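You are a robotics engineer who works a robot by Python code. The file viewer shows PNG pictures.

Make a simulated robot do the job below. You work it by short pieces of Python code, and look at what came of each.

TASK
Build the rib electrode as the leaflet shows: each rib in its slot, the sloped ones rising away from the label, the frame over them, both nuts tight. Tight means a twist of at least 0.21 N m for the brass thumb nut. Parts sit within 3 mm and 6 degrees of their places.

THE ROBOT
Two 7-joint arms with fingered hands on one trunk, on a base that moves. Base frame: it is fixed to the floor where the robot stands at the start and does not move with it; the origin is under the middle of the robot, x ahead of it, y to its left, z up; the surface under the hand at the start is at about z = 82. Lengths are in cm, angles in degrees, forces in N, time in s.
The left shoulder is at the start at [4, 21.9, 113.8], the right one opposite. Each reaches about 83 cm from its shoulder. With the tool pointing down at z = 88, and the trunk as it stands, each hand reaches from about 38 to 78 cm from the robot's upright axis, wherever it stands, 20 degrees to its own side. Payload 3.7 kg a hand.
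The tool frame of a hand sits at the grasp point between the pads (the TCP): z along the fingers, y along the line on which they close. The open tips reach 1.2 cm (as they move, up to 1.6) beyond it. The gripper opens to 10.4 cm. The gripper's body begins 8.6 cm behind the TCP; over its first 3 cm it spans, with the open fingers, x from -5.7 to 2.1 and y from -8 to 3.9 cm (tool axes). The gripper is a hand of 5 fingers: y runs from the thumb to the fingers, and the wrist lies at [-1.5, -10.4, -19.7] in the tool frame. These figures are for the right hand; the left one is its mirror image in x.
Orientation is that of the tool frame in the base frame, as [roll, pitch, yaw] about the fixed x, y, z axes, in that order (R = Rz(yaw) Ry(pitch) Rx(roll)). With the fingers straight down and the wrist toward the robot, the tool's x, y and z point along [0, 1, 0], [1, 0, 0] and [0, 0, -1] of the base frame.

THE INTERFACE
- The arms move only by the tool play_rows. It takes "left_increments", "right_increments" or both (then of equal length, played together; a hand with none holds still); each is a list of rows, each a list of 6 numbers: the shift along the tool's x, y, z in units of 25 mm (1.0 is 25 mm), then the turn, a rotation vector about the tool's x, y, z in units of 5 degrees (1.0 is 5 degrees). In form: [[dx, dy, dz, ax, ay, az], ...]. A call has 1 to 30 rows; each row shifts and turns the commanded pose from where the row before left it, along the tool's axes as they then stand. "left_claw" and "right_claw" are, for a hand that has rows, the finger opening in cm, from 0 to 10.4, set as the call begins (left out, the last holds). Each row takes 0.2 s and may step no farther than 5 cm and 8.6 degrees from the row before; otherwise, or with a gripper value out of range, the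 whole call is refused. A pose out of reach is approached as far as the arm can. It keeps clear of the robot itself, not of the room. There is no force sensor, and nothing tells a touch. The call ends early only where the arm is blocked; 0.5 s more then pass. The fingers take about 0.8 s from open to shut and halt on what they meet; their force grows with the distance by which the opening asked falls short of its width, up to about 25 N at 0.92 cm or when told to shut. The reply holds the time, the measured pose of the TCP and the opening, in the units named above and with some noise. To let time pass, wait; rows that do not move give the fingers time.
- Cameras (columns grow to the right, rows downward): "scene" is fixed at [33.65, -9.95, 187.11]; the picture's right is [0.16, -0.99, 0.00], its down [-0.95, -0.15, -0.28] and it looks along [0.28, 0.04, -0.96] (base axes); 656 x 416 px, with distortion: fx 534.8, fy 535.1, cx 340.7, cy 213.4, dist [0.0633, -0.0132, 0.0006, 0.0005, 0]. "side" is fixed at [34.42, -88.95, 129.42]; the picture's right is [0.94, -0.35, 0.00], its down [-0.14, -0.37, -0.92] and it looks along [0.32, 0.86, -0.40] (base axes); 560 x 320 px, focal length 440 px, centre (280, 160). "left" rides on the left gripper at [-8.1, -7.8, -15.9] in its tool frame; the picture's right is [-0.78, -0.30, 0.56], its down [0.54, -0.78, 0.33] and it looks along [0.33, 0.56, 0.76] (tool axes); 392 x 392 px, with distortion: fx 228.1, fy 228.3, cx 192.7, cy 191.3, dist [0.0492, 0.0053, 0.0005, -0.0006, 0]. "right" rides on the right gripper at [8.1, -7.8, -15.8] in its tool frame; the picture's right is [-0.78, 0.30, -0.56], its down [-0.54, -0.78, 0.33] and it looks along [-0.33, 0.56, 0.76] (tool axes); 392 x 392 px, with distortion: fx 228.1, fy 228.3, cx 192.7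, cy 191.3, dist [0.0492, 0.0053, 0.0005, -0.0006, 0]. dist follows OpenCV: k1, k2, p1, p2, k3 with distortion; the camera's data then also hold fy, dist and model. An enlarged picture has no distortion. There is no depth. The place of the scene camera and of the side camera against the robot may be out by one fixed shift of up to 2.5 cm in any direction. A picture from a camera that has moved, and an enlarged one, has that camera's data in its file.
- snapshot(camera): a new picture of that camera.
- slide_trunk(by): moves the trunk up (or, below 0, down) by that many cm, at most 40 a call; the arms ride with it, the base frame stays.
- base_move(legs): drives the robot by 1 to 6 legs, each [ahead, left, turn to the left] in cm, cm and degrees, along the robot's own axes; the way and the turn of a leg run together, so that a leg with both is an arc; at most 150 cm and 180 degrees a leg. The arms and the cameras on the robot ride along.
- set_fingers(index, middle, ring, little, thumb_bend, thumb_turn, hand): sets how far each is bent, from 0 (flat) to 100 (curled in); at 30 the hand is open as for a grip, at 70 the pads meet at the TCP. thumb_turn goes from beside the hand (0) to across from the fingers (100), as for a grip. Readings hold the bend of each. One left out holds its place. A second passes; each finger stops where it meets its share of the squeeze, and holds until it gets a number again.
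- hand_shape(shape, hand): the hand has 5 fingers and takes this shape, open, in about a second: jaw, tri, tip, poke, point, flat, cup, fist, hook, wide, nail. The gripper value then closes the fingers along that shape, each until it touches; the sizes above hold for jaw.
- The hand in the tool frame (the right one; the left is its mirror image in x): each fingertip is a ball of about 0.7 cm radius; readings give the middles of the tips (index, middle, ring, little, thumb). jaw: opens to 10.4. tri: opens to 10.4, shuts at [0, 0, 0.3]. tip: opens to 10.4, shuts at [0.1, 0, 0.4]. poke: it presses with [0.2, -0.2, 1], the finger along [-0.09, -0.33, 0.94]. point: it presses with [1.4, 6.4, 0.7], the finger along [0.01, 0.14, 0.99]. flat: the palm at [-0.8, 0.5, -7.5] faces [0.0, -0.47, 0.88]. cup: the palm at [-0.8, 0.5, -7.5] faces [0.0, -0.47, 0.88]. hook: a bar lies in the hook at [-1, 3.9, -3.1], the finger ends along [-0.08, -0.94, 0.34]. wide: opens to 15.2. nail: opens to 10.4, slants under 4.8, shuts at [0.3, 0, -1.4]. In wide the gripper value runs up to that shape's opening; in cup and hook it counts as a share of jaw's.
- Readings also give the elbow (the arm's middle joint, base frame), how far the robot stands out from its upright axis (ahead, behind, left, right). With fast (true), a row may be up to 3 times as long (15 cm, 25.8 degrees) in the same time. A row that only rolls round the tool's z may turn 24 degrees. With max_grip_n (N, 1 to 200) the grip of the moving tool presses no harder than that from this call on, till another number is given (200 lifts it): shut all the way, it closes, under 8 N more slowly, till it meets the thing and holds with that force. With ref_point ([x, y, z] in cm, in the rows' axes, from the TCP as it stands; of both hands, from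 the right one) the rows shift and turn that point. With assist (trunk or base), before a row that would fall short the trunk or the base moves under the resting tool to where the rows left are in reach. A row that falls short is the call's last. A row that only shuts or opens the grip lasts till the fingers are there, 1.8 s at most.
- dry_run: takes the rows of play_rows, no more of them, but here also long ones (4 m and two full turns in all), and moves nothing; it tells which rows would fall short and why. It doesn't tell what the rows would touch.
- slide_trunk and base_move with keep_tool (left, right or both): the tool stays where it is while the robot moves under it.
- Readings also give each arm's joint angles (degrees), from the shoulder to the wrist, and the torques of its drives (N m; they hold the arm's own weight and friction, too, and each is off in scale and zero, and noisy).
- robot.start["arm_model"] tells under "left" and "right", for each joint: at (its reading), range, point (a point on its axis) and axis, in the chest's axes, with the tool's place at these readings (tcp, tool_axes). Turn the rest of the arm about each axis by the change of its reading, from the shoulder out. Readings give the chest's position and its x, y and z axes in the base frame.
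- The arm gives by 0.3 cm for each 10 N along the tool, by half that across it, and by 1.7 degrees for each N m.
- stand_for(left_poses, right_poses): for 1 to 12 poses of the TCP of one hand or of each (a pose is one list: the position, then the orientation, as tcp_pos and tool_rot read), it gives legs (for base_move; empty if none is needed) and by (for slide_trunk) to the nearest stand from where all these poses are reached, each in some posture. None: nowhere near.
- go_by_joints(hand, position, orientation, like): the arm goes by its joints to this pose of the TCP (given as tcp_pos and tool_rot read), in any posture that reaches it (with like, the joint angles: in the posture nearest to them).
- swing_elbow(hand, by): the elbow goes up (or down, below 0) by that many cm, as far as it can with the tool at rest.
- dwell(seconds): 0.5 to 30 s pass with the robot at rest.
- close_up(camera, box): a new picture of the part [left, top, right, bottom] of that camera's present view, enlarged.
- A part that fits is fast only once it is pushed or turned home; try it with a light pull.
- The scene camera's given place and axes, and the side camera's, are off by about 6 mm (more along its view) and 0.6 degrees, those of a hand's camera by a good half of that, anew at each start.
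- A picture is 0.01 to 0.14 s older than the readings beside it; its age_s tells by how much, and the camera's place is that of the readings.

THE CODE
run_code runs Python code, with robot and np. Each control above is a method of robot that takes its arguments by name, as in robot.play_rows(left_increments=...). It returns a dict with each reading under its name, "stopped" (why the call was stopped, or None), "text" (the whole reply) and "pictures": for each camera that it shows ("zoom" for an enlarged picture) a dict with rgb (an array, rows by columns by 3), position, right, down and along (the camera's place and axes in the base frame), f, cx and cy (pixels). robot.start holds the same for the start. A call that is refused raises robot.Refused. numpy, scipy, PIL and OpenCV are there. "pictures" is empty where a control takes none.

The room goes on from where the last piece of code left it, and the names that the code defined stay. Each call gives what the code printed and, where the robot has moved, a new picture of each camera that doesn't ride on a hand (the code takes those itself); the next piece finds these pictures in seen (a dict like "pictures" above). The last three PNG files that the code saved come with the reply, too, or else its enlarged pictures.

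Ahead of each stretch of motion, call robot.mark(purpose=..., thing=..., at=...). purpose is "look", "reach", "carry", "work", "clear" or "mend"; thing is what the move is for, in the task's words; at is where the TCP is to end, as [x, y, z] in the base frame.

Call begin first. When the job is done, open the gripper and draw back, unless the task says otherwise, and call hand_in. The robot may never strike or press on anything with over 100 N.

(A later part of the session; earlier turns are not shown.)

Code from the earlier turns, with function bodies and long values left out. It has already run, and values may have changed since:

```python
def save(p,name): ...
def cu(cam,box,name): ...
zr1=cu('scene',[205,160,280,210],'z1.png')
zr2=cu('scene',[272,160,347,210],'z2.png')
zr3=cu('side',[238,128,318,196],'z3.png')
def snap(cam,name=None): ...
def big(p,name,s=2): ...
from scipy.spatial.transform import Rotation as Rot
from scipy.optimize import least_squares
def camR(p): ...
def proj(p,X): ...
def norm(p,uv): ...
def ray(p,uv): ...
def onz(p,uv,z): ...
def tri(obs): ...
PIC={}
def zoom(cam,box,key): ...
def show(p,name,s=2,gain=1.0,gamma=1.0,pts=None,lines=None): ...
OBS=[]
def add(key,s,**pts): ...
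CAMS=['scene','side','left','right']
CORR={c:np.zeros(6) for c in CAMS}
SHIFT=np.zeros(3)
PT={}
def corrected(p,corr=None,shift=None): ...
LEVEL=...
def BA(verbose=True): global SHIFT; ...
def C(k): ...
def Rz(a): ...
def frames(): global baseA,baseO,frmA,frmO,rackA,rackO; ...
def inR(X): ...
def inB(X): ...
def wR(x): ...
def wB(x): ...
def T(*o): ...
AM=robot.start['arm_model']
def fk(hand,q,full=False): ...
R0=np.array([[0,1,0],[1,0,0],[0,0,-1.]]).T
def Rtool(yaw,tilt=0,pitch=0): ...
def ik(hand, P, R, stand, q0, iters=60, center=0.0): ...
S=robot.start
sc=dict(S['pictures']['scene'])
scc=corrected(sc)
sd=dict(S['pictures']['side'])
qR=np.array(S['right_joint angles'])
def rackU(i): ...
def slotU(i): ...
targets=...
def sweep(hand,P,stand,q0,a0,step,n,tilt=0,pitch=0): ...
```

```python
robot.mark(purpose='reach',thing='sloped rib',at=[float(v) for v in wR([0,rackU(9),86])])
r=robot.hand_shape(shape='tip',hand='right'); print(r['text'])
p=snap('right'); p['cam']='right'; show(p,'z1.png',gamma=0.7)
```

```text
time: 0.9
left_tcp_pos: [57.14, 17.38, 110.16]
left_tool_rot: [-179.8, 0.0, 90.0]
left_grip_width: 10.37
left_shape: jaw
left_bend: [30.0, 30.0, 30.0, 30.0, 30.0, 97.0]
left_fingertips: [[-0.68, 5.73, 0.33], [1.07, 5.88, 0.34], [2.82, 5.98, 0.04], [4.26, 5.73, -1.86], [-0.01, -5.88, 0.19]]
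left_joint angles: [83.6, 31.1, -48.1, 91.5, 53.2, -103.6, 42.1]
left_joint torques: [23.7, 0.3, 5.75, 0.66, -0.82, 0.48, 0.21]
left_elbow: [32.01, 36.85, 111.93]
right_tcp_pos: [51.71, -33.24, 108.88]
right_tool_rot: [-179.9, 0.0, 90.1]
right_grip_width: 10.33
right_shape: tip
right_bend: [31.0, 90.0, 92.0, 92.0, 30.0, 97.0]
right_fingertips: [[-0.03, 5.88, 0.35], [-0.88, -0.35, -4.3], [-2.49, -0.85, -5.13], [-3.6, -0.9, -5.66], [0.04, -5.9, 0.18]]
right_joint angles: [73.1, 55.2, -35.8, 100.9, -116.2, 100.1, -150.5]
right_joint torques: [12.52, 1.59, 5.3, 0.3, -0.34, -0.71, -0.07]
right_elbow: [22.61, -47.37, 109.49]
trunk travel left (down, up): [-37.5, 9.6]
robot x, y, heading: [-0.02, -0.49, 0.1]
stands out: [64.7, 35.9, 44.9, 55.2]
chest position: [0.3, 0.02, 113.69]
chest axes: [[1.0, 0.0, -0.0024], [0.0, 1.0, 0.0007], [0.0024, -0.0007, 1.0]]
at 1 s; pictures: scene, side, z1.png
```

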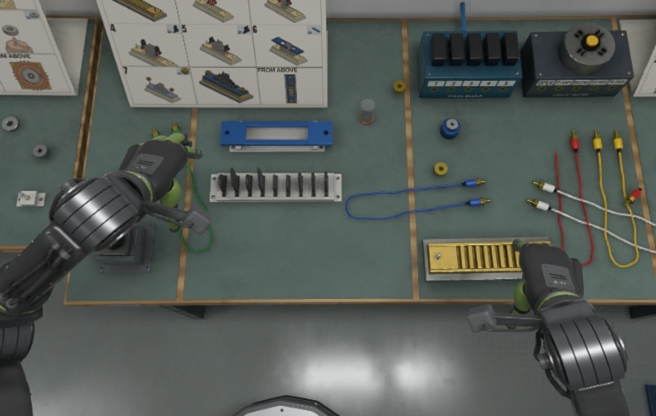

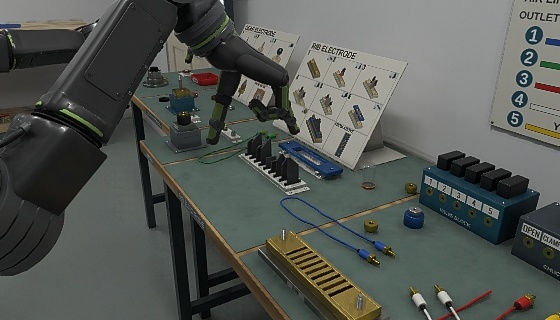

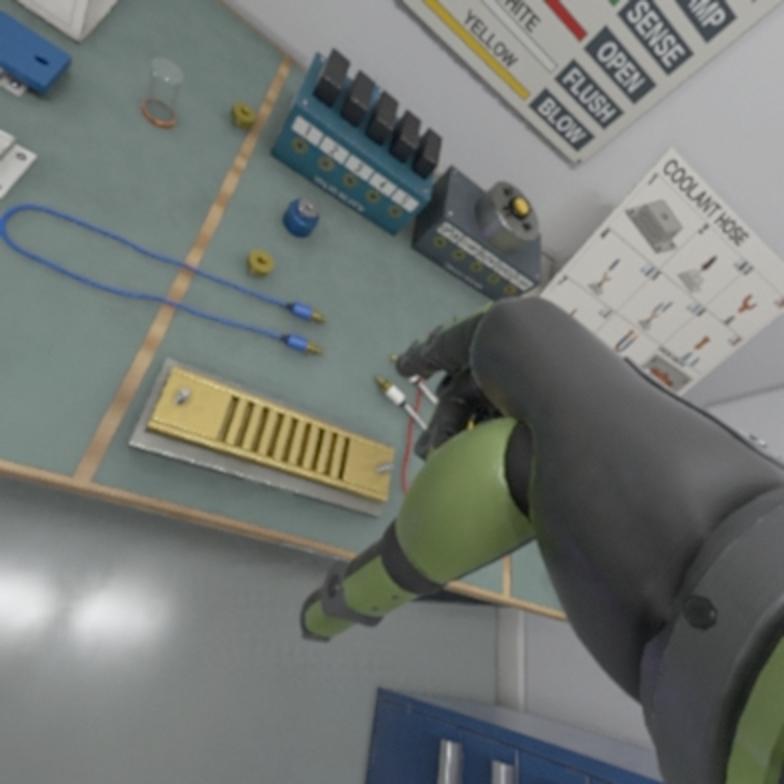

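```python
show(zoom('side',[195,50,325,150],'sd_hand0'),'z1.png',gamma=0.55)
show(zoom('right',[140,160,300,330],'r_hand0'),'z2.png',gamma=0.55)
print(PIC['sd_hand0']['rd'].keys())
def pose(r,h='right'):
    return np.array(r[h+'_tcp_pos'],float),Rot.from_euler('xyz',r[h+'_tool_rot'],degrees=True).as_matrix()
LAST=r
P,R=pose(r); tips=np.array(r['right_fingertips'])@R.T+P
q=C('sd_hand0')
grid=[]
for z in range(-8,2,1): grid.append(proj(q,np.array([[-1,-3,z],[-1,5,z]])@R.T+P))
for y in range(-3,6,1): grid.append(proj(q,np.array([[-1,y,-8],[-1,y,1]])@R.T+P))
show(q,'z3.png',gamma=0.55,pts=proj(q,tips),lines=grid)
```

```text
dict_keys(['stopped', '3.20 times; it has an f, cx and cy of its own'])
at 1 s; pictures: z1.png, z2.png, z3.png
```

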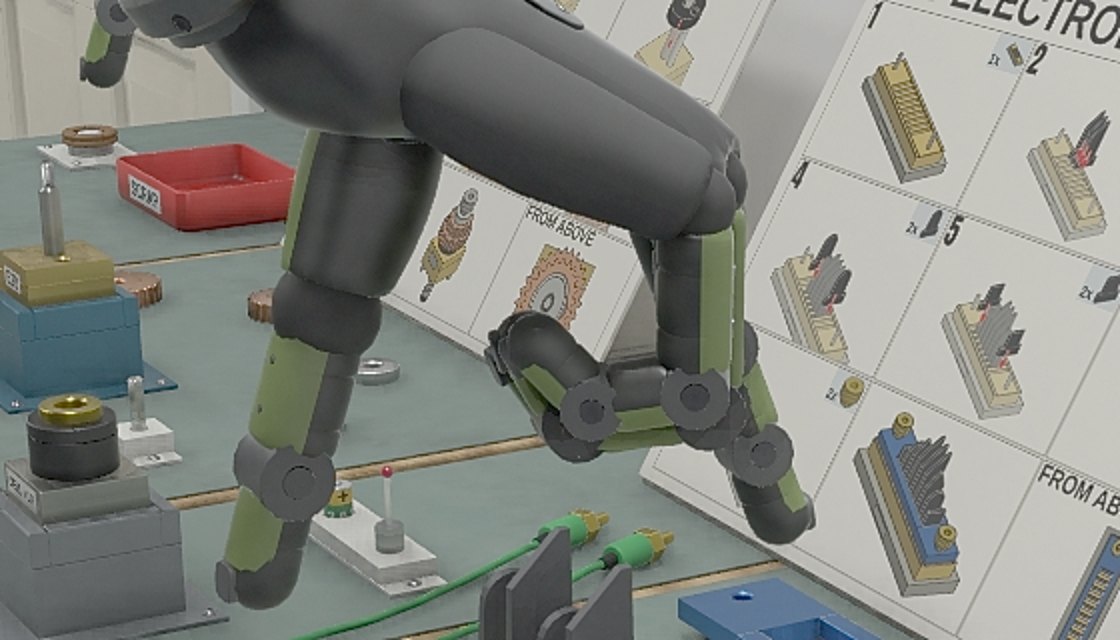

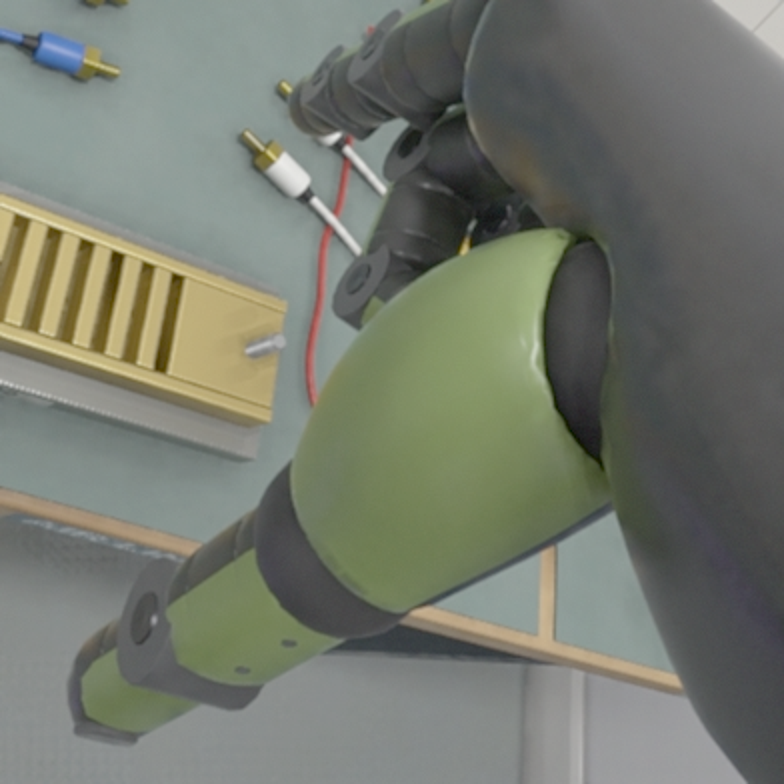

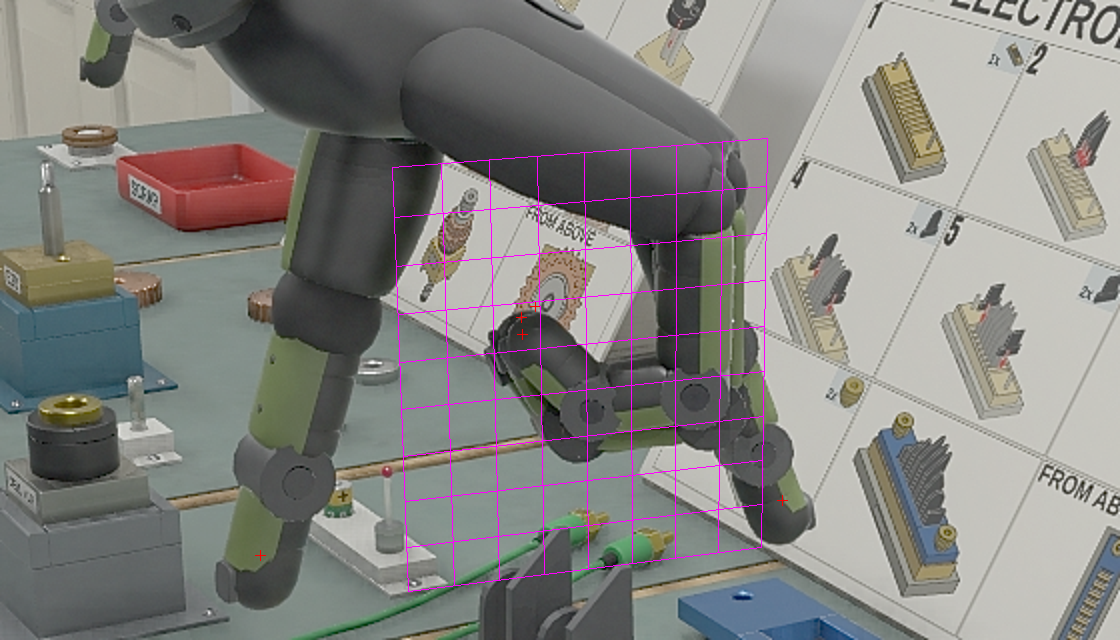

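```python
def best(hand,P,R,stand,q0):
    Rc=Rz(stand[2]); Pc=Rc.T@(np.array(P)-np.array([stand[0],stand[1],stand[3]-0.4]))-np.array([0.3,0,0]); Rg=Rc.T@R
    rng=np.array(AM[hand]['range'])
    def res(q):
        p,Rt=fk(hand,q); m=np.minimum(q-rng[:,0],rng[:,1]-q)
        return np.r_[(Pc-p)*10,200*Rot.from_matrix(Rg@Rt.T).as_rotvec(),np.exp(-m/12)]
    s=least_squares(res,np.clip(q0,rng[:,0]+1,rng[:,1]-1),bounds=(rng[:,0],rng[:,1]),max_nfev=60)
    q=s.x; m=np.minimum(q-rng[:,0],rng[:,1]-q)
    return q,np.linalg.norm(s.fun[:6])/10,m.min(),int(m.argmin())+1
qrev=np.array([70,40,-40,80,-116,100,20.])
tg={'r1':(wR([0,rackU(1),85]),Rtool(10),qR),'r9rev':(wR([0,rackU(9),87]),Rtool(-170),qrev),'b1':(wB([0,6,86.5]),Rtool(11),qR),'b1up':(wB([0,6,95]),Rtool(11),qR),'b9':(wB([0,-6,86.5]),Rtool(11),qR),
 'frame':(frmO+[0,0,83.5],Rtool(10),qR),'nutF':(PT['nutF'],Rtool(-10),qR),'sL':(PT['studL'],Rtool(0),qR),'sLrev':(PT['studL'],Rtool(-170),qrev),'sRrev':(PT['studR'],Rtool(-170),qrev)}
import time; t0=time.time()
for stand in [(14,0,10,113.7),(14,0,10,121),(16,2,10,120),(18,2,5,120),(14,4,0,120),(16,-3,15,120)]:
    out={}
    for k,(P,R,q0) in tg.items():
        q,e,m,j=best('right',P,R,stand,q0); out[k]=f'{m:.0f}j{j}' if e<0.1 else f'X{e:.1f}'
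    print(stand,out)
print(time.time()-t0)
```

```text
(14, 0, 10, 113.7) {'r1': '21j2', 'r9rev': 'X1.6', 'b1': '19j4', 'b1up': '17j4', 'b9': '10j7', 'frame': '26j2', 'nutF': 'X2.7', 'sL': '12j4', 'sLrev': '17j6', 'sRrev': '9j6'}
(14, 0, 10, 121) {'r1': '19j2', 'r9rev': 'X2.3', 'b1': '24j4', 'b1up': '18j4', 'b9': '19j7', 'frame': '22j2', 'nutF': 'X4.1', 'sL': '14j5', 'sLrev': '21j6', 'sRrev': '15j6'}
(16, 2, 10, 120) {'r1': '23j2', 'r9rev': 'X0.5', 'b1': '21j4', 'b1up': '16j4', 'b9': '19j7', 'frame': '30j2', 'nutF': 'X2.2', 'sL': '14j4', 'sLrev': '21j6', 'sRrev': '15j6'}
(18, 2, 5, 120) {'r1': '18j2', 'r9rev': 'X0.5', 'b1': '20j4', 'b1up': '15j4', 'b9': '17j7', 'frame': '24j2', 'nutF': 'X2.1', 'sL': '13j4', 'sLrev': '22j6', 'sRrev': '15j6'}
(14, 4, 0, 120) {'r1': '14j2', 'r9rev': 'X3.9', 'b1': '29j7', 'b1up': '23j7', 'b9': 'X0.4', 'frame': '11j2', 'nutF': 'X6.6', 'sL': '22j5', 'sLrev': '18j6', 'sRrev': 'X0.4'}
(16, -3, 15, 120) {'r1': '21j2', 'r9rev': 'X0.5', 'b1': '14j4', 'b1up': '8j4', 'b9': '31j4', 'frame': '29j2', 'nutF': 'X1.3', 'sL': '8j4', 'sLrev': '23j6', 'sRrev': '16j6'}
23.138803958892822
at 1 s; pictures: none, as the robot has not moved
```

```python
def brief(r,h='right'):
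    global LAST
    LAST=r
    print('t',r['time'],'stopped',r['stopped'],'| pos',r[h+'_tcp_pos'],'rot',r[h+'_tool_rot'],'w',r[h+'_grip_width'],r[h+'_shape'],r[h+'_bend'])
    print(' tips',r[h+'_fingertips'][0],r[h+'_fingertips'][4],'mid',r[h+'_fingertips'][1],'q',r[h+'_joint angles'],'elbow',r[h+'_elbow'])
    print(' tau',r[h+'_joint torques'],'base',r['robot x, y, heading'],'chest',r['chest position'])
robot.mark(purpose='reach',thing='sloped rib',at=[float(v) for v in wR([0,rackU(4),87])])
r=robot.set_fingers(index=50,middle=18,ring=18,little=18,thumb_bend=50,hand='right'); print(r['text']); brief(r)
```

```text
time: 3.0
left_tcp_pos: [57.14, 17.38, 110.16]
left_tool_rot: [-179.8, 0.0, 90.0]
left_grip_width: 10.37
left_shape: jaw
left_bend: [30.0, 30.0, 30.0, 30.0, 30.0, 97.0]
left_fingertips: [[-0.68, 5.73, 0.33], [1.07, 5.88, 0.34], [2.82, 5.98, 0.04], [4.26, 5.73, -1.86], [-0.01, -5.88, 0.19]]
left_joint angles: [83.6, 31.1, -48.1, 91.5, 53.2, -103.6, 42.1]
left_joint torques: [23.72, 0.22, 5.88, 0.65, -0.74, 0.48, 0.18]
left_elbow: [32.01, 36.85, 111.93]
right_tcp_pos: [51.61, -33.09, 109.16]
right_tool_rot: [-179.9, 0.0, 90.1]
right_grip_width: 5.23
right_shape: fingers
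right_bend: [50.0, 48.0, 55.0, 63.0, 54.0, 98.0]
right_fingertips: [[0.61, 3.31, 0.38], [-1.01, 4.03, -0.7], [-2.7, 3.25, -1.23], [-4.07, 2.46, -2.55], [0.42, -3.39, 0.18]]
right_joint angles: [73.4, 55.1, -35.8, 101.1, -116.1, 100.4, -150.4]
right_joint torques: [12.4, 1.27, 5.37, 0.31, -0.39, -0.71, -0.02]
right_elbow: [22.74, -47.37, 110.0]
trunk travel left (down, up): [-37.5, 9.6]
robot x, y, heading: [-0.02, -0.49, 0.1]
stands out: [64.7, 35.9, 44.9, 55.2]
chest position: [0.3, 0.02, 113.69]
chest axes: [[1.0, 0.0, -0.0024], [0.0, 1.0, 0.0007], [0.0024, -0.0007, 1.0]]
t 3.0 stopped None | pos [51.61, -33.09, 109.16] rot [-179.9, 0.0, 90.1] w 5.23 fingers [50.0, 48.0, 55.0, 63.0, 54.0, 98.0]
 tips [0.61, 3.31, 0.38] [0.42, -3.39, 0.18] mid [-1.01, 4.03, -0.7] q [73.4, 55.1, -35.8, 101.1, -116.1, 100.4, -150.4] elbow [22.74, -47.37, 110.0]
 tau [12.4, 1.27, 5.37, 0.31, -0.39, -0.71, -0.02] base [-0.02, -0.49, 0.1] chest [0.3, 0.02, 113.69]
at 3 s; pictures: scene, side
```

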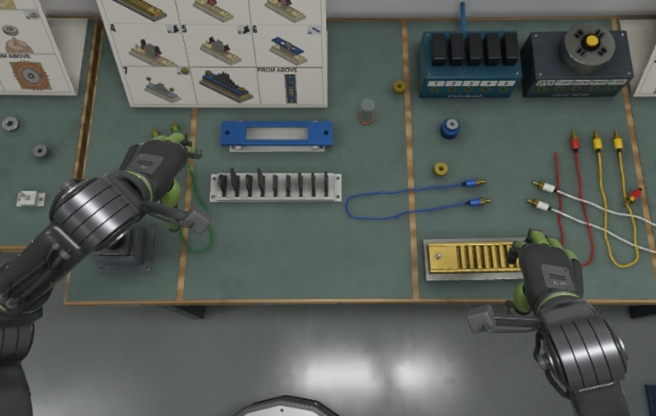

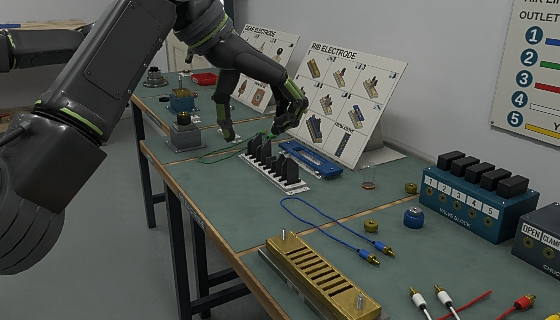

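```python
r=robot.slide_trunk(by=6); brief(r)
r=robot.base_move(legs=[[16,1,10]]); brief(r); print(r['text'])
```

```text
t 4.2 stopped None | pos [51.68, -33.16, 115.2] rot [-179.9, 0.0, 90.1] w 5.27 fingers [50.0, 27.0, 35.0, 48.0, 48.0, 98.0]
 tips [0.61, 3.31, 0.38] [0.42, -3.39, 0.18] mid [-1.06, 6.53, 0.06] q [73.5, 55.2, -35.9, 101.1, -116.0, 100.4, -150.3] elbow [22.98, -47.54, 115.82]
 tau [12.64, 1.22, 5.32, 0.13, -0.33, -0.66, -0.07] base [-0.02, -0.49, 0.1] chest [0.23, -0.04, 119.62]
t 6.5 stopped None | pos [72.5, -21.56, 115.28] rot [-179.8, 0.0, 99.9] w 5.24 fingers [50.0, 18.0, 18.0, 18.0, 58.0, 97.0]
 tips [0.61, 3.31, 0.38] [0.42, -3.39, 0.18] mid [-1.09, 8.0, -0.12] q [73.6, 55.2, -35.9, 101.2, -116.0, 100.5, -150.3] elbow [46.0, -40.41, 115.83]
 tau [11.81, 2.09, 5.55, 0.59, -0.27, -0.67, 0.0] base [15.5, 2.43, 9.7] chest [16.23, 2.18, 119.76]
time: 6.5
left_tcp_pos: [69.11, 29.25, 116.15]
left_tool_rot: [-179.9, 0.0, 99.9]
left_grip_width: 10.37
left_shape: jaw
left_bend: [30.0, 30.0, 30.0, 30.0, 30.0, 97.0]
left_fingertips: [[-0.68, 5.73, 0.33], [1.07, 5.88, 0.34], [2.82, 5.98, 0.04], [4.26, 5.73, -1.86], [-0.01, -5.88, 0.19]]
left_joint angles: [83.6, 31.1, -48.0, 91.7, 53.2, -103.9, 42.1]
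left_joint torques: [23.75, 1.21, 6.1, 0.92, -0.71, 0.44, 0.24]
left_elbow: [41.02, 44.08, 118.1]
right_tcp_pos: [72.5, -21.56, 115.28]
right_tool_rot: [-179.8, 0.0, 99.9]
right_grip_width: 5.24
right_shape: fingers
right_bend: [50.0, 18.0, 18.0, 18.0, 58.0, 97.0]
right_fingertips: [[0.61, 3.31, 0.38], [-1.09, 8.0, -0.12], [-2.97, 7.66, -0.62], [-4.68, 6.55, -2.5], [0.42, -3.39, 0.18]]
right_joint angles: [73.6, 55.2, -35.9, 101.2, -116.0, 100.5, -150.3]
right_joint torques: [11.81, 2.09, 5.55, 0.59, -0.27, -0.67, 0.0]
right_elbow: [46.0, -40.41, 115.83]
trunk travel left (down, up): [-43.4, 3.7]
robot x, y, heading: [15.5, 2.43, 9.7]
stands out: [64.7, 31.8, 44.9, 55.2]
chest position: [16.23, 2.18, 119.76]
chest axes: [[0.9854, 0.1705, -0.0035], [-0.1705, 0.9854, 0.0007], [0.0036, -0.0001, 1.0]]
at 6 s; pictures: scene, side
```

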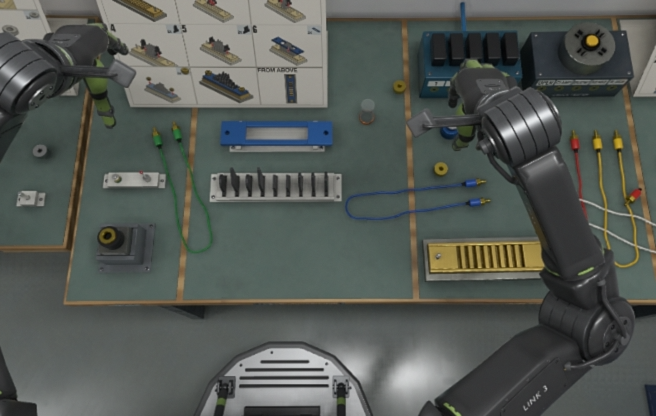

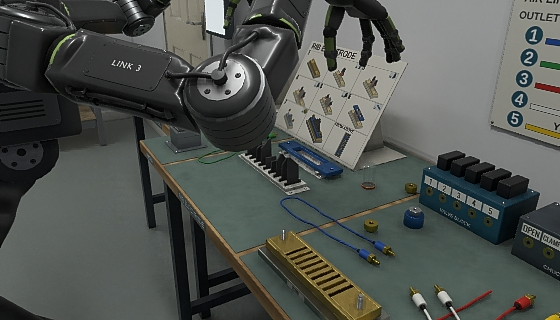

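```python
def zoom_at(cam,X,key,half=None,ref=None):
    base=snap(cam); base['cam']=cam; q=corrected(base); uv=proj(q,X); c=(uv.min(0)+uv.max(0))/2
    H,W=base['rgb'].shape[:2]
    hw=W/12 if half is None else half; hh=hw*H/W
    c=np.clip(c,[hw,hh],[W-hw,H-hh])
    return zoom(cam,[c[0]-hw,c[1]-hh,c[0]+hw,c[1]+hh],key)
def circ(q,X,r,n=40):
    d=np.array(X)-q['position']; d/=np.linalg.norm(d); a=np.cross(d,[0.3,0.5,0.8]); a/=np.linalg.norm(a); b=np.cross(d,a)
    t=np.linspace(0,2*np.pi,n); return proj(q,X+r*(np.outer(np.cos(t),a)+np.outer(np.sin(t),b)))
def tipsW(r,h='right'):
    P,R=pose(r,h); return np.array(r[h+'_fingertips'])@R.T+P
tw=tipsW(LAST)
zoom_at('side',tw,'sd_hand1'); q=C('sd_hand1'); show(q,'z1.png',gamma=0.55,lines=[circ(q,t,0.7) for t in tw])
zoom_at('right',tw[[0,4]],'r_hand1',half=55); q=C('r_hand1'); show(q,'z2.png',s=3,gamma=0.55,lines=[circ(q,t,0.7) for t in tw])
p=snap('right'); p['cam']='right'; show(p,'z3.png',gamma=0.7,pts=proj(corrected(p),list(PT.values())))
```

```text
at 6 s; pictures: z1.png, z2.png, z3.png
```

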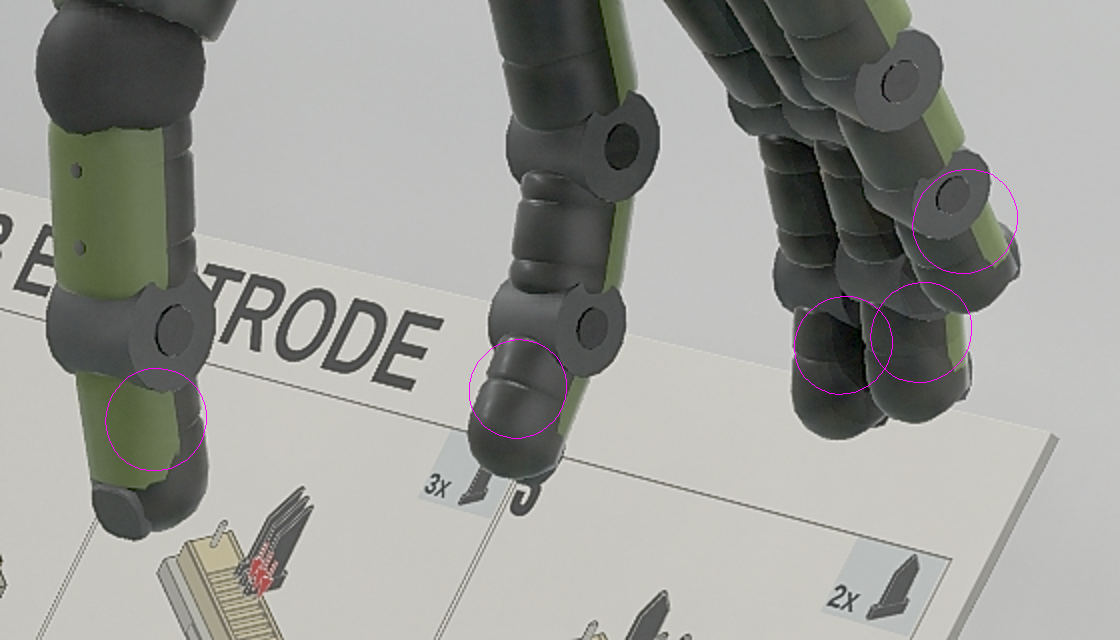

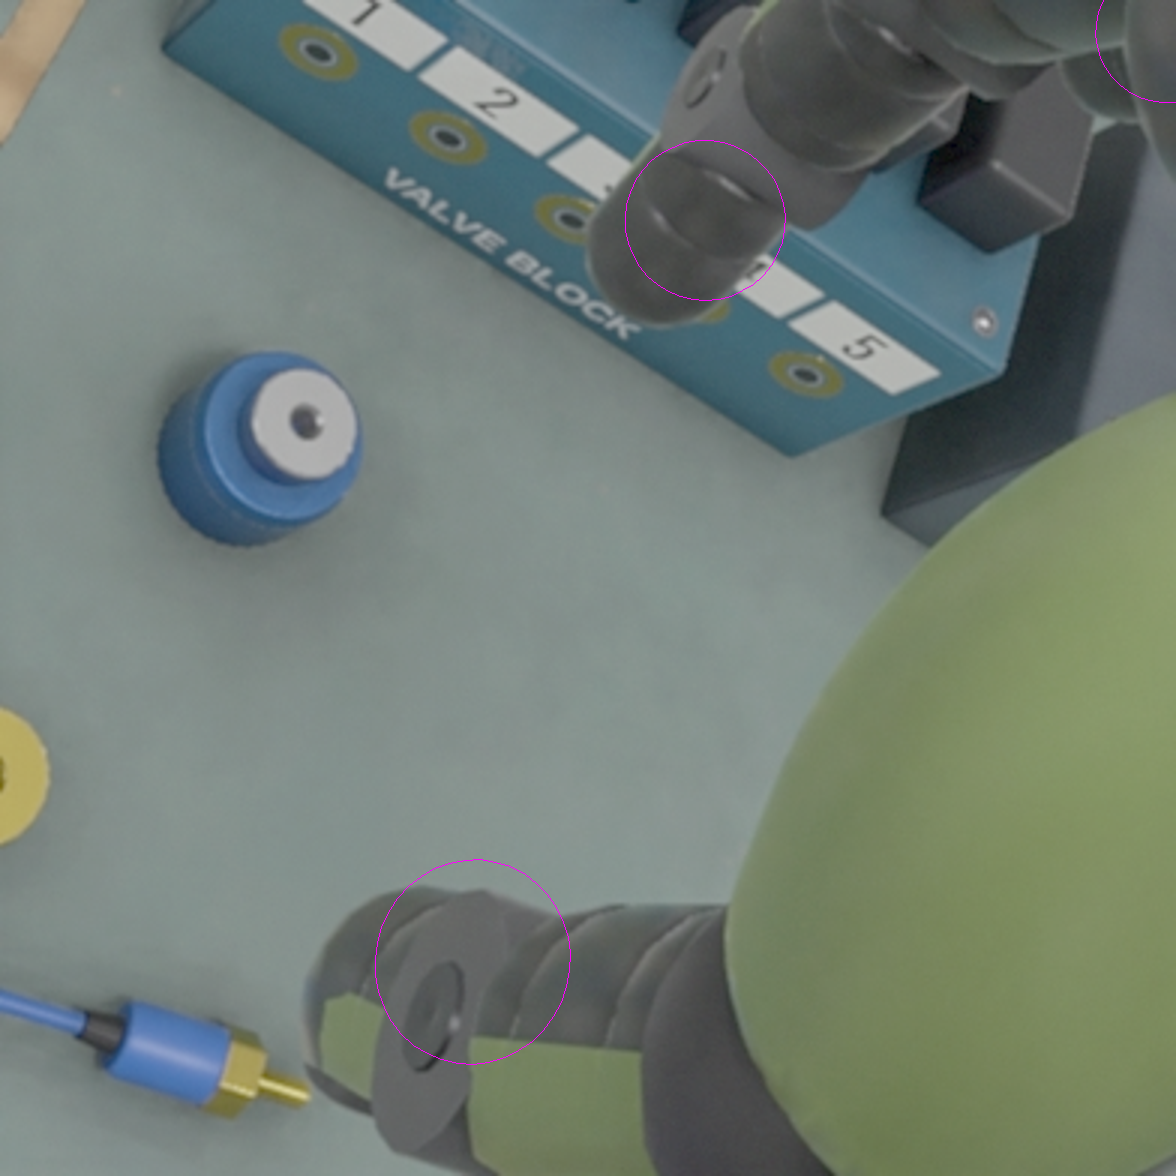

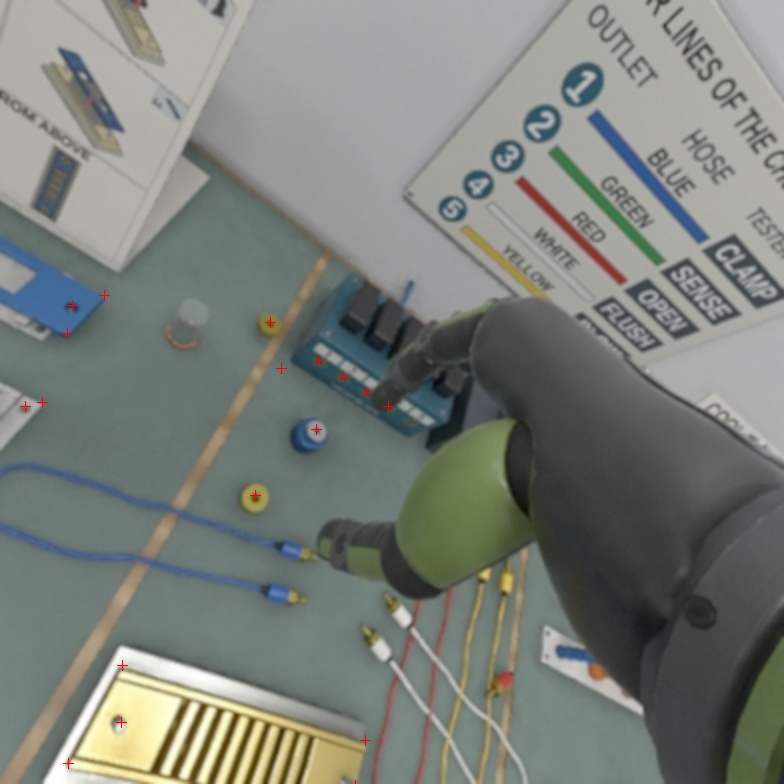

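```python
P,R=pose(LAST)
for n,o in dict(index=[('sd_hand1',2,(514,431)),('r_hand1',3,(660,253))],thumb=[('sd_hand1',2,(158,482)),('r_hand1',3,(403,990))]).items():
    X,e=T(*o); print(n,R.T@(X-P),e)
zoom_at('right',[PT['studL']],'r1_a',half=40); q=C('r1_a'); show(q,'z1.png',s=2,gamma=1.3,pts=proj(q,list(PT.values())))
zoom_at('right',[PT['hR'],PT['sBR']],'r1_b',half=40); q=C('r1_b'); show(q,'z2.png',s=2,pts=proj(q,list(PT.values())))
zoom_at('right',[PT['nutF'],PT['nutN']],'r1_c',half=55); q=C('r1_c'); show(q,'z3.png',s=2,pts=proj(q,list(PT.values())))
for k in('r1_a','r1_b','r1_c'):
    q=C(k); print(k,{n:(proj(q,X)[0]*2).round(1).tolist() for n,X in PT.items() if (0<proj(q,X)[0]).all() and (proj(q,X)[0]<392).all()})
```

```text
index [0.578 3.233 1.011] [0.046, 0.046]
thumb [ 0.363 -3.454  1.084] [0.108, 0.108]
r1_a {'bBL': [385.4, 214.6], 'bFL': [156.9, 653.6], 'studL': [392.4, 482.0]}
r1_b {'fBR': [496.8, 99.3], 'fFR': [325.9, 282.7], 'hR': [348.5, 148.3], 'pBR': [209.0, 616.7], 'sBR': [131.0, 636.2]}
r1_c {'blue': [579.0, 464.9], 'j1': [587.3, 220.0], 'j2': [673.4, 277.3], 'j3': [755.7, 332.0], 'nutF': [413.9, 84.9], 'nutN': [363.2, 698.9], 'speck': [453.1, 246.4]}
at 6 s; pictures: z1.png, z2.png, z3.png
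```

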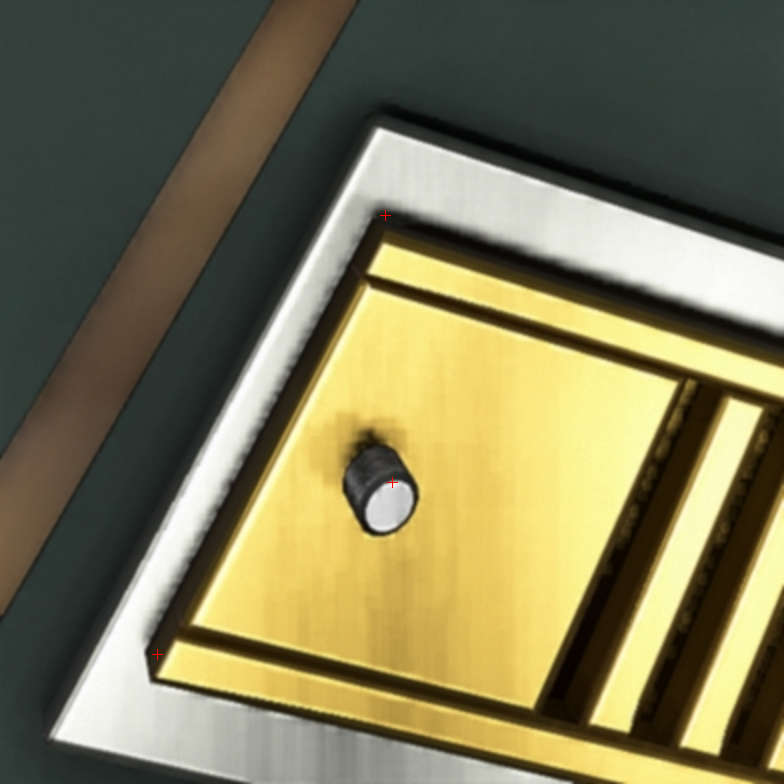

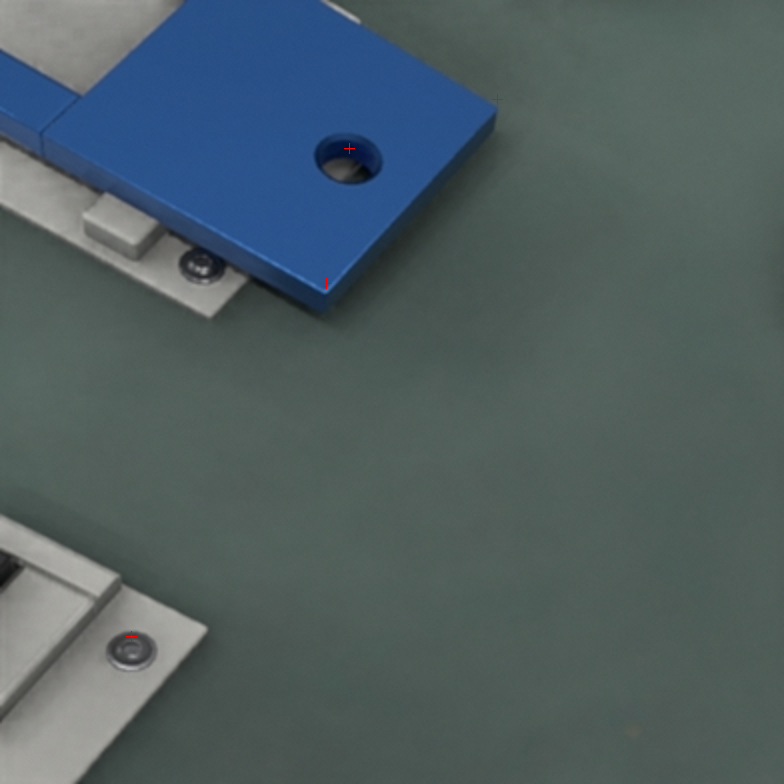

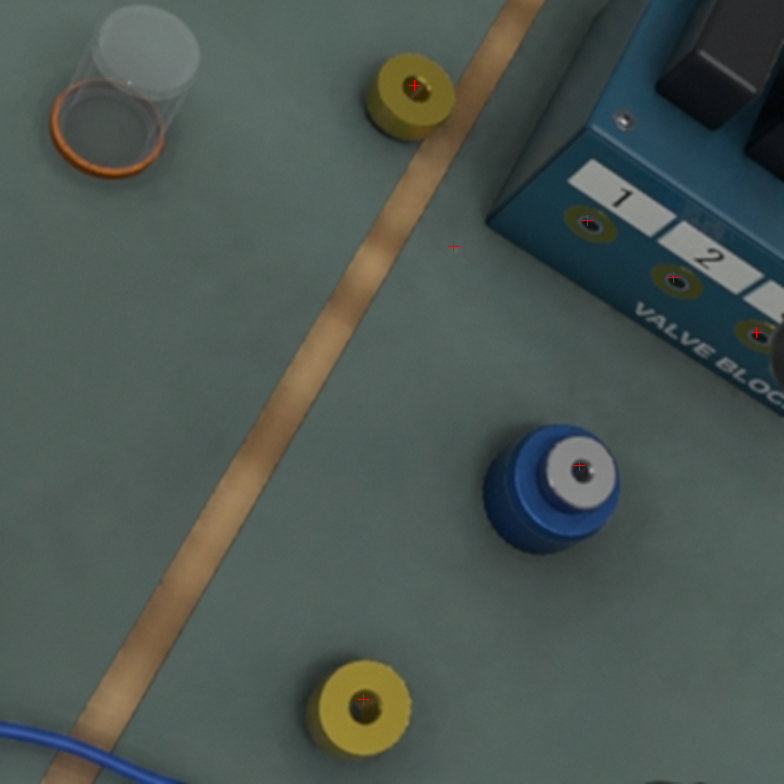

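```python
add('r1_a',2,studL=(389,506),bFL=(153,680))
add('r1_b',2,hR=(348,158),fBR=(496,108),fFR=(326,294),pBR=(208,629),sBR=(131,649))
add('r1_c',2,nutF=(417,88),nutN=(366,706),blue=(582,470),j1=(590,224),j2=(677,281),j3=(759,336))
add('r_hand1',3,j1=(317,52),j2=(447,138),blue=(307,421),speck=(117,90))
for k in PIC:
    if k[:3] in('r0_','l0_'): PIC[k]['view']=k[:2]; PIC[k]['stand']=0
for k in('r1_a','r1_b','r1_c','r_hand1'): PIC[k]['view']='r1'; PIC[k]['stand']=1
STAND={0:np.zeros(3)}; VIEW={}; REFSTAND=1; CURSTAND=1
def corrected(p,corr=None,shift=None,stand=None,view=None):
    corr=CORR if corr is None else corr; shift=SHIFT if shift is None else shift
    stand=STAND if stand is None else stand; view=VIEW if view is None else view
    c=corr[p['cam']]+view.get(p.get('view'),0)
    if '_R' not in p: p['_R']=camR(p)
    R=p['_R']; q={k:v for k,v in p.items() if k!='_R'}
    pos=np.array(p['position'])+R@c[:3]+(shift if p['cam'] in('scene','side') else 0)
    R2=R@Rot.from_rotvec(np.radians(c[3:])).as_matrix()
    if p['cam'] in('left','right') and p.get('stand',CURSTAND) in stand:
        s=stand[p.get('stand',CURSTAND)]; Z=Rz(s[2]); pos=Z@(pos-[60,-10,0])+[60+s[0],-10+s[1],0]; R2=Z@R2
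    q.update(position=pos,right=R2[:,0],down=R2[:,1],along=R2[:,2]); return q
from scipy.sparse import lil_matrix
def BA(verbose=True,allpts=False):
    global SHIFT
    names=sorted({n for _,n,_ in OBS})
    for n in names:
        if n not in PT: PT[n]=tri([(corrected(PIC[k]),uv) for k,m,uv in OBS if m==n])[0]
    keys=sorted({k for k,_,_ in OBS}); views=sorted({PIC[k]['view'] for k in keys if 'view' in PIC[k]}); stands=sorted(STAND)
    x0=np.concatenate([CORR[c] for c in CAMS]+[SHIFT]+[PT[n] for n in names]+[VIEW.get(v,np.zeros(6)) for v in views]+[STAND[s] for s in stands])
    n1=27+3*len(names); n2=n1+6*len(views)
    def un(x): return {c:x[6*i:6*i+6] for i,c in enumerate(CAMS)},x[24:27],{n:x[27+3*i:30+3*i] for i,n in enumerate(names)},{v:x[n1+6*i:n1+6*i+6] for i,v in enumerate(views)},{s:x[n2+3*i:n2+3*i+3] for i,s in enumerate(stands)}
    byk={k:[(n,uv) for kk,n,uv in OBS if kk==k] for k in keys}
    def res(x):
        co,sh,P,V,St=un(x); r=[]
        for k in keys:
            q=corrected(PIC[k],co,sh,St,V); r.append(((proj(q,[P[n] for n,_ in byk[k]])-np.array([uv for _,uv in byk[k]]))/0.6).ravel())
        for c in CAMS:
            s=(0.45,0.4) if c in('scene','side') else (0.22,0.22)
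            r+=[co[c][:3]/s[0],co[c][3:]/s[1]]
        r.append(sh/1.2)
        for L in LEVEL:
            z=np.array([P[n][2] for n in L]); r.append((z-z.mean())/0.02)
        for v in views: r+=[V[v][:3]/0.03,V[v][3:]/0.06]
        for s in stands: r.append(St[s]/[0.3,0.3,0.3])
        return np.concatenate(r)
    s=least_squares(res,x0,method='lm'); co,sh,P,V,St=un(s.x)
    CORR.update(co); SHIFT=sh; PT.update(P); VIEW.update(V); STAND.update(St); frames()
    if verbose:
        r=s.fun[:2*len(OBS)].reshape(-1,2)*.6; print('rms',np.sqrt((r**2).mean()))
        for (k,n),e in zip([(k,n) for k in keys for n,_ in byk[k]],r):
            if np.abs(e).max()>1.3: print(k,n,e)
        print(CORR,SHIFT); print(V,St); print('rack',rackO,rackA,PT['sFR'][2],'base',baseO,baseA,PT['studL'][2],np.linalg.norm(PT['studL']-PT['studR']))
        if allpts:
            for n in names: print(n,PT[n])
t0=time.time(); BA(); print(time.time()-t0)

def densify(wps,rad):
    # wps: list of (P,R); rounded corners; returns dense P and R
    Ps=[np.array(w[0],float) for w in wps]; n=len(Ps)
    rv=[Rot.from_matrix(wps[i][1].T@wps[i+1][1]).as_rotvec() for i in range(n-1)]
    L=[max(np.linalg.norm(Ps[i+1]-Ps[i]),np.degrees(np.linalg.norm(rv[i]))*0.5,1e-6) for i in range(n-1)]
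    def at(i,t): return Ps[i]+(Ps[i+1]-Ps[i])*t,wps[i][1]@Rot.from_rotvec(rv[i]*t).as_matrix()
    def mix(a,b,t): return a[0]+(b[0]-a[0])*t,a[1]@Rot.from_rotvec(Rot.from_matrix(a[1].T@b[1]).as_rotvec()*t).as_matrix()
    rr=[0]+[min(rad[i-1] if hasattr(rad,'__len__') else rad,L[i-1]*0.5,L[i]*0.5) for i in range(1,n-1)]+[0]
    out=[]
    for i in range(n-1):
        a,b=rr[i]/L[i],1-rr[i+1]/L[i]
        for t in np.linspace(a,b,max(2,int((b-a)*L[i]/0.25))): out.append(at(i,t))
        if i<n-2 and rr[i+1]>0:
            A=at(i,b); M=at(i,1); B=at(i+1,rr[i+1]/L[i+1])
            for t in np.linspace(0,1,max(6,int(rr[i+1]*6)))[1:-1]: out.append(mix(mix(A,M,t),mix(M,B,t),t))
    return out
def mkrows(wps,rad=4,v=4.2,acc=1.4,w=8.0,n=None,vend=None):
    D=densify(wps,rad)
    ds=np.array([max(np.linalg.norm(D[i+1][0]-D[i][0]),np.degrees(np.linalg.norm(Rot.from_matrix(D[i][1].T@D[i+1][1]).as_rotvec()))*v/w,1e-9) for i in range(len(D)-1)])
    s=np.r_[0,np.cumsum(ds)]; sm=(s[1:]+s[:-1])/2
    vel=np.minimum(v,np.minimum(np.sqrt(2*acc*sm),np.sqrt(2*(acc if vend is None else vend)*(s[-1]-sm))))
    t=np.r_[0,np.cumsum(ds/np.maximum(vel,1e-6))]; N=max(1,int(np.ceil(t[-1]))) if n is None else n
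    rows=[]; P,R=D[0]
    for k in range(1,N+1):
        f=np.interp(t[-1]*k/N,t,np.arange(len(D))); i=min(int(f),len(D)-2); f-=i
        P2=D[i][0]+(D[i+1][0]-D[i][0])*f; R2=D[i][1]@Rot.from_rotvec(Rot.from_matrix(D[i][1].T@D[i+1][1]).as_rotvec()*f).as_matrix()
        rows.append([float(x) for x in np.r_[R.T@(P2-P)/2.5,np.degrees(Rot.from_matrix(R.T@R2).as_rotvec())/5]]); P,R=P2,R2
    return rows
PINCH=np.array([0.5,0,0.95])   # middle between the two finger-end balls, tool frame
YAWOFF=np.degrees(np.arctan2(0.19,4.2))
def grip_pose(X,yaw):
    R=Rtool(yaw-YAWOFF); return np.array(X)-R@PINCH,R
Pg,Rg=grip_pose(wR([0,rackU(4),86.0]),rackA)
wr=[pose(LAST),(Pg+[0,0,16],Rg),(Pg+[0,0,6.5],Rg)]
wl=[pose(LAST,'left'),(wR([-9,38,112]),Rtool(-25))]
rr_=mkrows(wr,rad=6); rl_=mkrows(wl,n=len(rr_)); print(len(rr_),Pg)
d=robot.dry_run(right_increments=rr_,left_increments=rl_); print(d['text'])
```

```text
rms 0.2846508244879871
{'scene': array([ 0.2  , -0.339,  0.078,  0.271,  0.183, -0.674]), 'side': array([-0.375, -0.02 ,  0.057, -0.109,  0.19 , -0.176]), 'left': array([-0.097, -0.035,  0.213,  0.152, -0.29 , -0.093]), 'right': array([ 0.129,  0.2  , -0.115,  0.149, -0.058,  0.141])} [0.314 0.315 0.108]
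{'l0': array([-0.002, -0.001,  0.004,  0.011, -0.022, -0.007]), 'r0': array([ 0.011,  0.   , -0.018,  0.023,  0.052, -0.01 ]), 'r1': array([-0.009,  0.003,  0.016, -0.012, -0.057,  0.02 ])} {0: array([-0.346, -0.079, -0.016])}
rack [68.594  9.07   0.   ] 9.969890615536201 81.7246090350775 base [ 60.881 -35.551   0.   ] 11.213988366348502 86.70761306971465 20.780230344810164
1.9780044555664062
14 [68.206 11.145 86.95 ]
every row is in reach
left fingertips at the last pose, as now bent (base frame): [[58.0, 42.0, 111.8], [58.8, 43.5, 111.7], [59.6, 45.0, 112.1], [59.9, 46.4, 114.0], [47.6, 47.5, 111.9]]
right fingertips at the last pose, as now bent (base frame): [[71.3, 12.3, 93.0], [76.2, 11.2, 93.5], [76.1, 9.4, 94.0], [75.2, 7.5, 95.9], [64.7, 11.3, 93.1]]
at 6 s; pictures: scene, side
```

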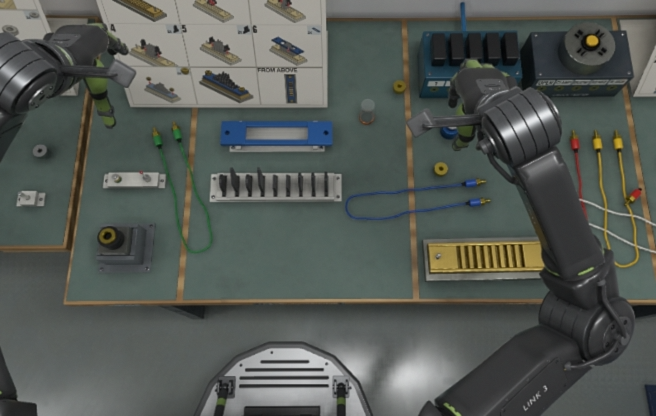

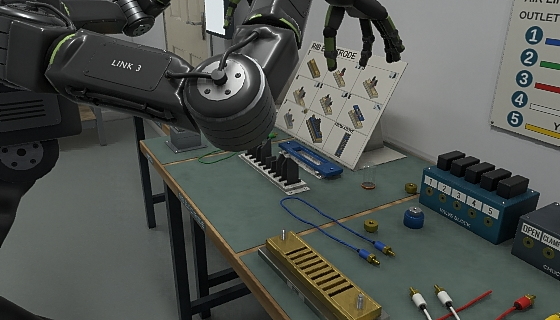

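```python
robot.mark(purpose='reach',thing='sloped rib',at=[float(v) for v in Pg])
r=robot.play_rows(right_increments=rr_,left_increments=rl_); brief(r); brief(r,'left'); print('target',Pg+[0,0,6.5])
p=snap('right'); p['cam']='right'; show(p,'z1.png',gamma=0.8,pts=proj(corrected(p),list(PT.values())))
p=snap('left'); p['cam']='left'; show(p,'z2.png',gamma=0.8,pts=proj(corrected(p),list(PT.values())))
```

```text
t 10.5 stopped None | pos [68.12, 11.47, 93.43] rot [-179.9, -0.2, 97.2] w 5.24 fingers [50.0, 18.0, 18.0, 18.0, 58.0, 97.0]
 tips [0.61, 3.31, 0.38] [0.42, -3.39, 0.18] mid [-1.09, 8.0, -0.12] q [69.5, 16.0, -76.4, 95.2, -145.2, 89.8, -104.9] elbow [53.15, -20.54, 109.5]
 tau [14.63, -1.22, 5.98, 1.68, -0.79, -0.21, 0.01] base [15.49, 2.43, 9.7] chest [16.0, 2.63, 119.69]
t 10.5 stopped None | pos [53.12, 44.97, 112.16] rot [179.9, 0.2, 65.1] w 10.37 jaw [30.0, 30.0, 30.0, 30.0, 30.0, 97.0]
 tips [-0.68, 5.73, 0.33] [-0.01, -5.88, 0.19] mid [1.07, 5.88, 0.34] q [55.1, 72.4, -23.0, 105.9, 93.4, -87.8, -6.2] elbow [20.47, 55.56, 115.59]
 tau [15.01, 6.62, 5.9, 0.37, -0.2, 0.58, 0.25] base [15.49, 2.43, 9.7] chest [16.0, 2.63, 119.69]
target [68.206 11.145 93.45 ]
at 11 s; pictures: scene, side, z1.png, z2.png
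```

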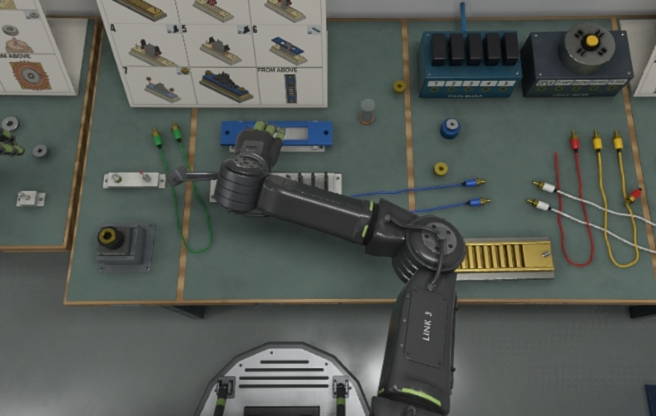

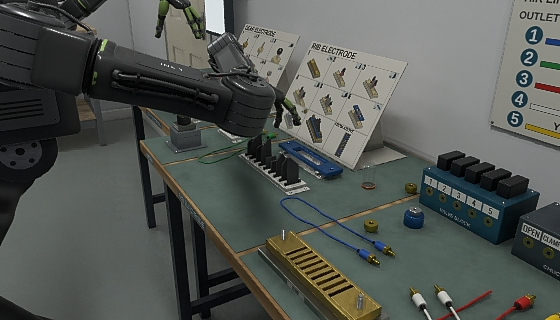

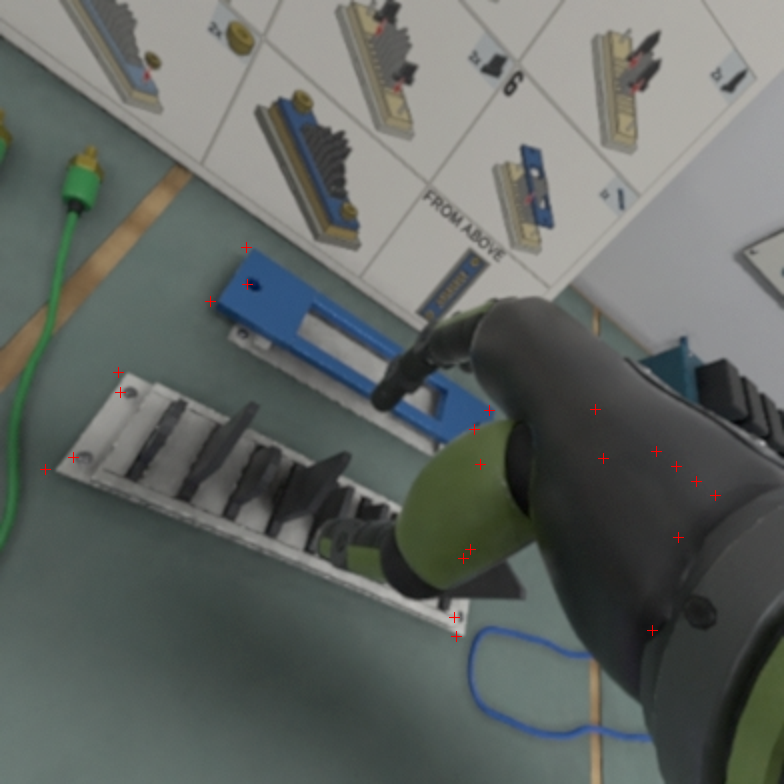

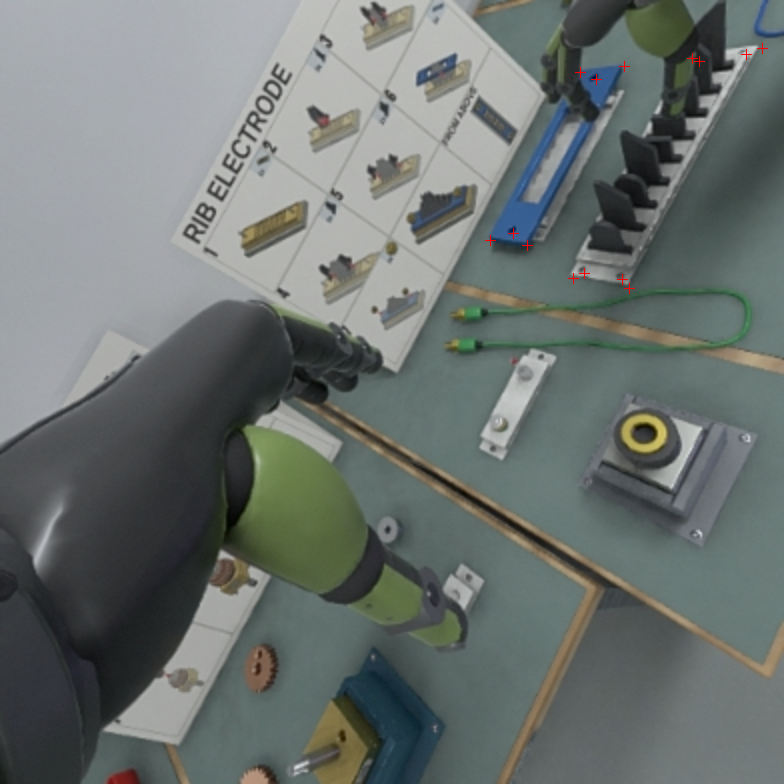

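```python
def zv(cam,X,key,view,half=None):
    p=zoom_at(cam,X,key,half); 
    if cam in('left','right'): p['view']=view; p['stand']=CURSTAND
    return C(key)
def listpts(k,s):
    q=C(k); H,W=q['rgb'].shape[:2]
    print(k,{n:(proj(q,X)[0]*s).round(0).tolist() for n,X in PT.items() if (0<proj(q,X)[0]).all() and (proj(q,X)[0]<[W,H]).all()})
q=zv('right',[PT['pBL'],PT['pFL']],'r2_a','r2',40); show(q,'z1.png',gamma=0.8,pts=proj(q,list(PT.values()))); listpts('r2_a',2)
q=zv('right',[PT['hL']],'r2_b','r2',33); show(q,'z2.png',gamma=0.8,pts=proj(q,list(PT.values()))); listpts('r2_b',2)
q=zv('right',[PT['pFR']],'r2_c','r2',33); show(q,'z3.png',gamma=0.8,pts=proj(q,list(PT.values()))); listpts('r2_c',2)
print(PIC['r2_a']['position'],PIC['r2_a']['age_s'])
```

```text
r2_a {'pBL': [555.0, 154.0], 'pFL': [217.0, 623.0], 'sBL': [567.0, 248.0], 'sFL': [346.0, 564.0]}
r2_b {'fBL': [384.0, 173.0], 'fFL': [174.0, 493.0], 'hL': [390.0, 391.0]}
r2_c {'pFR': [391.0, 396.0], 'sFR': [376.0, 287.0]}
[ 59.33  18.51 109.41] 0.037
at 11 s; pictures: z1.png, z2.png, z3.png
```

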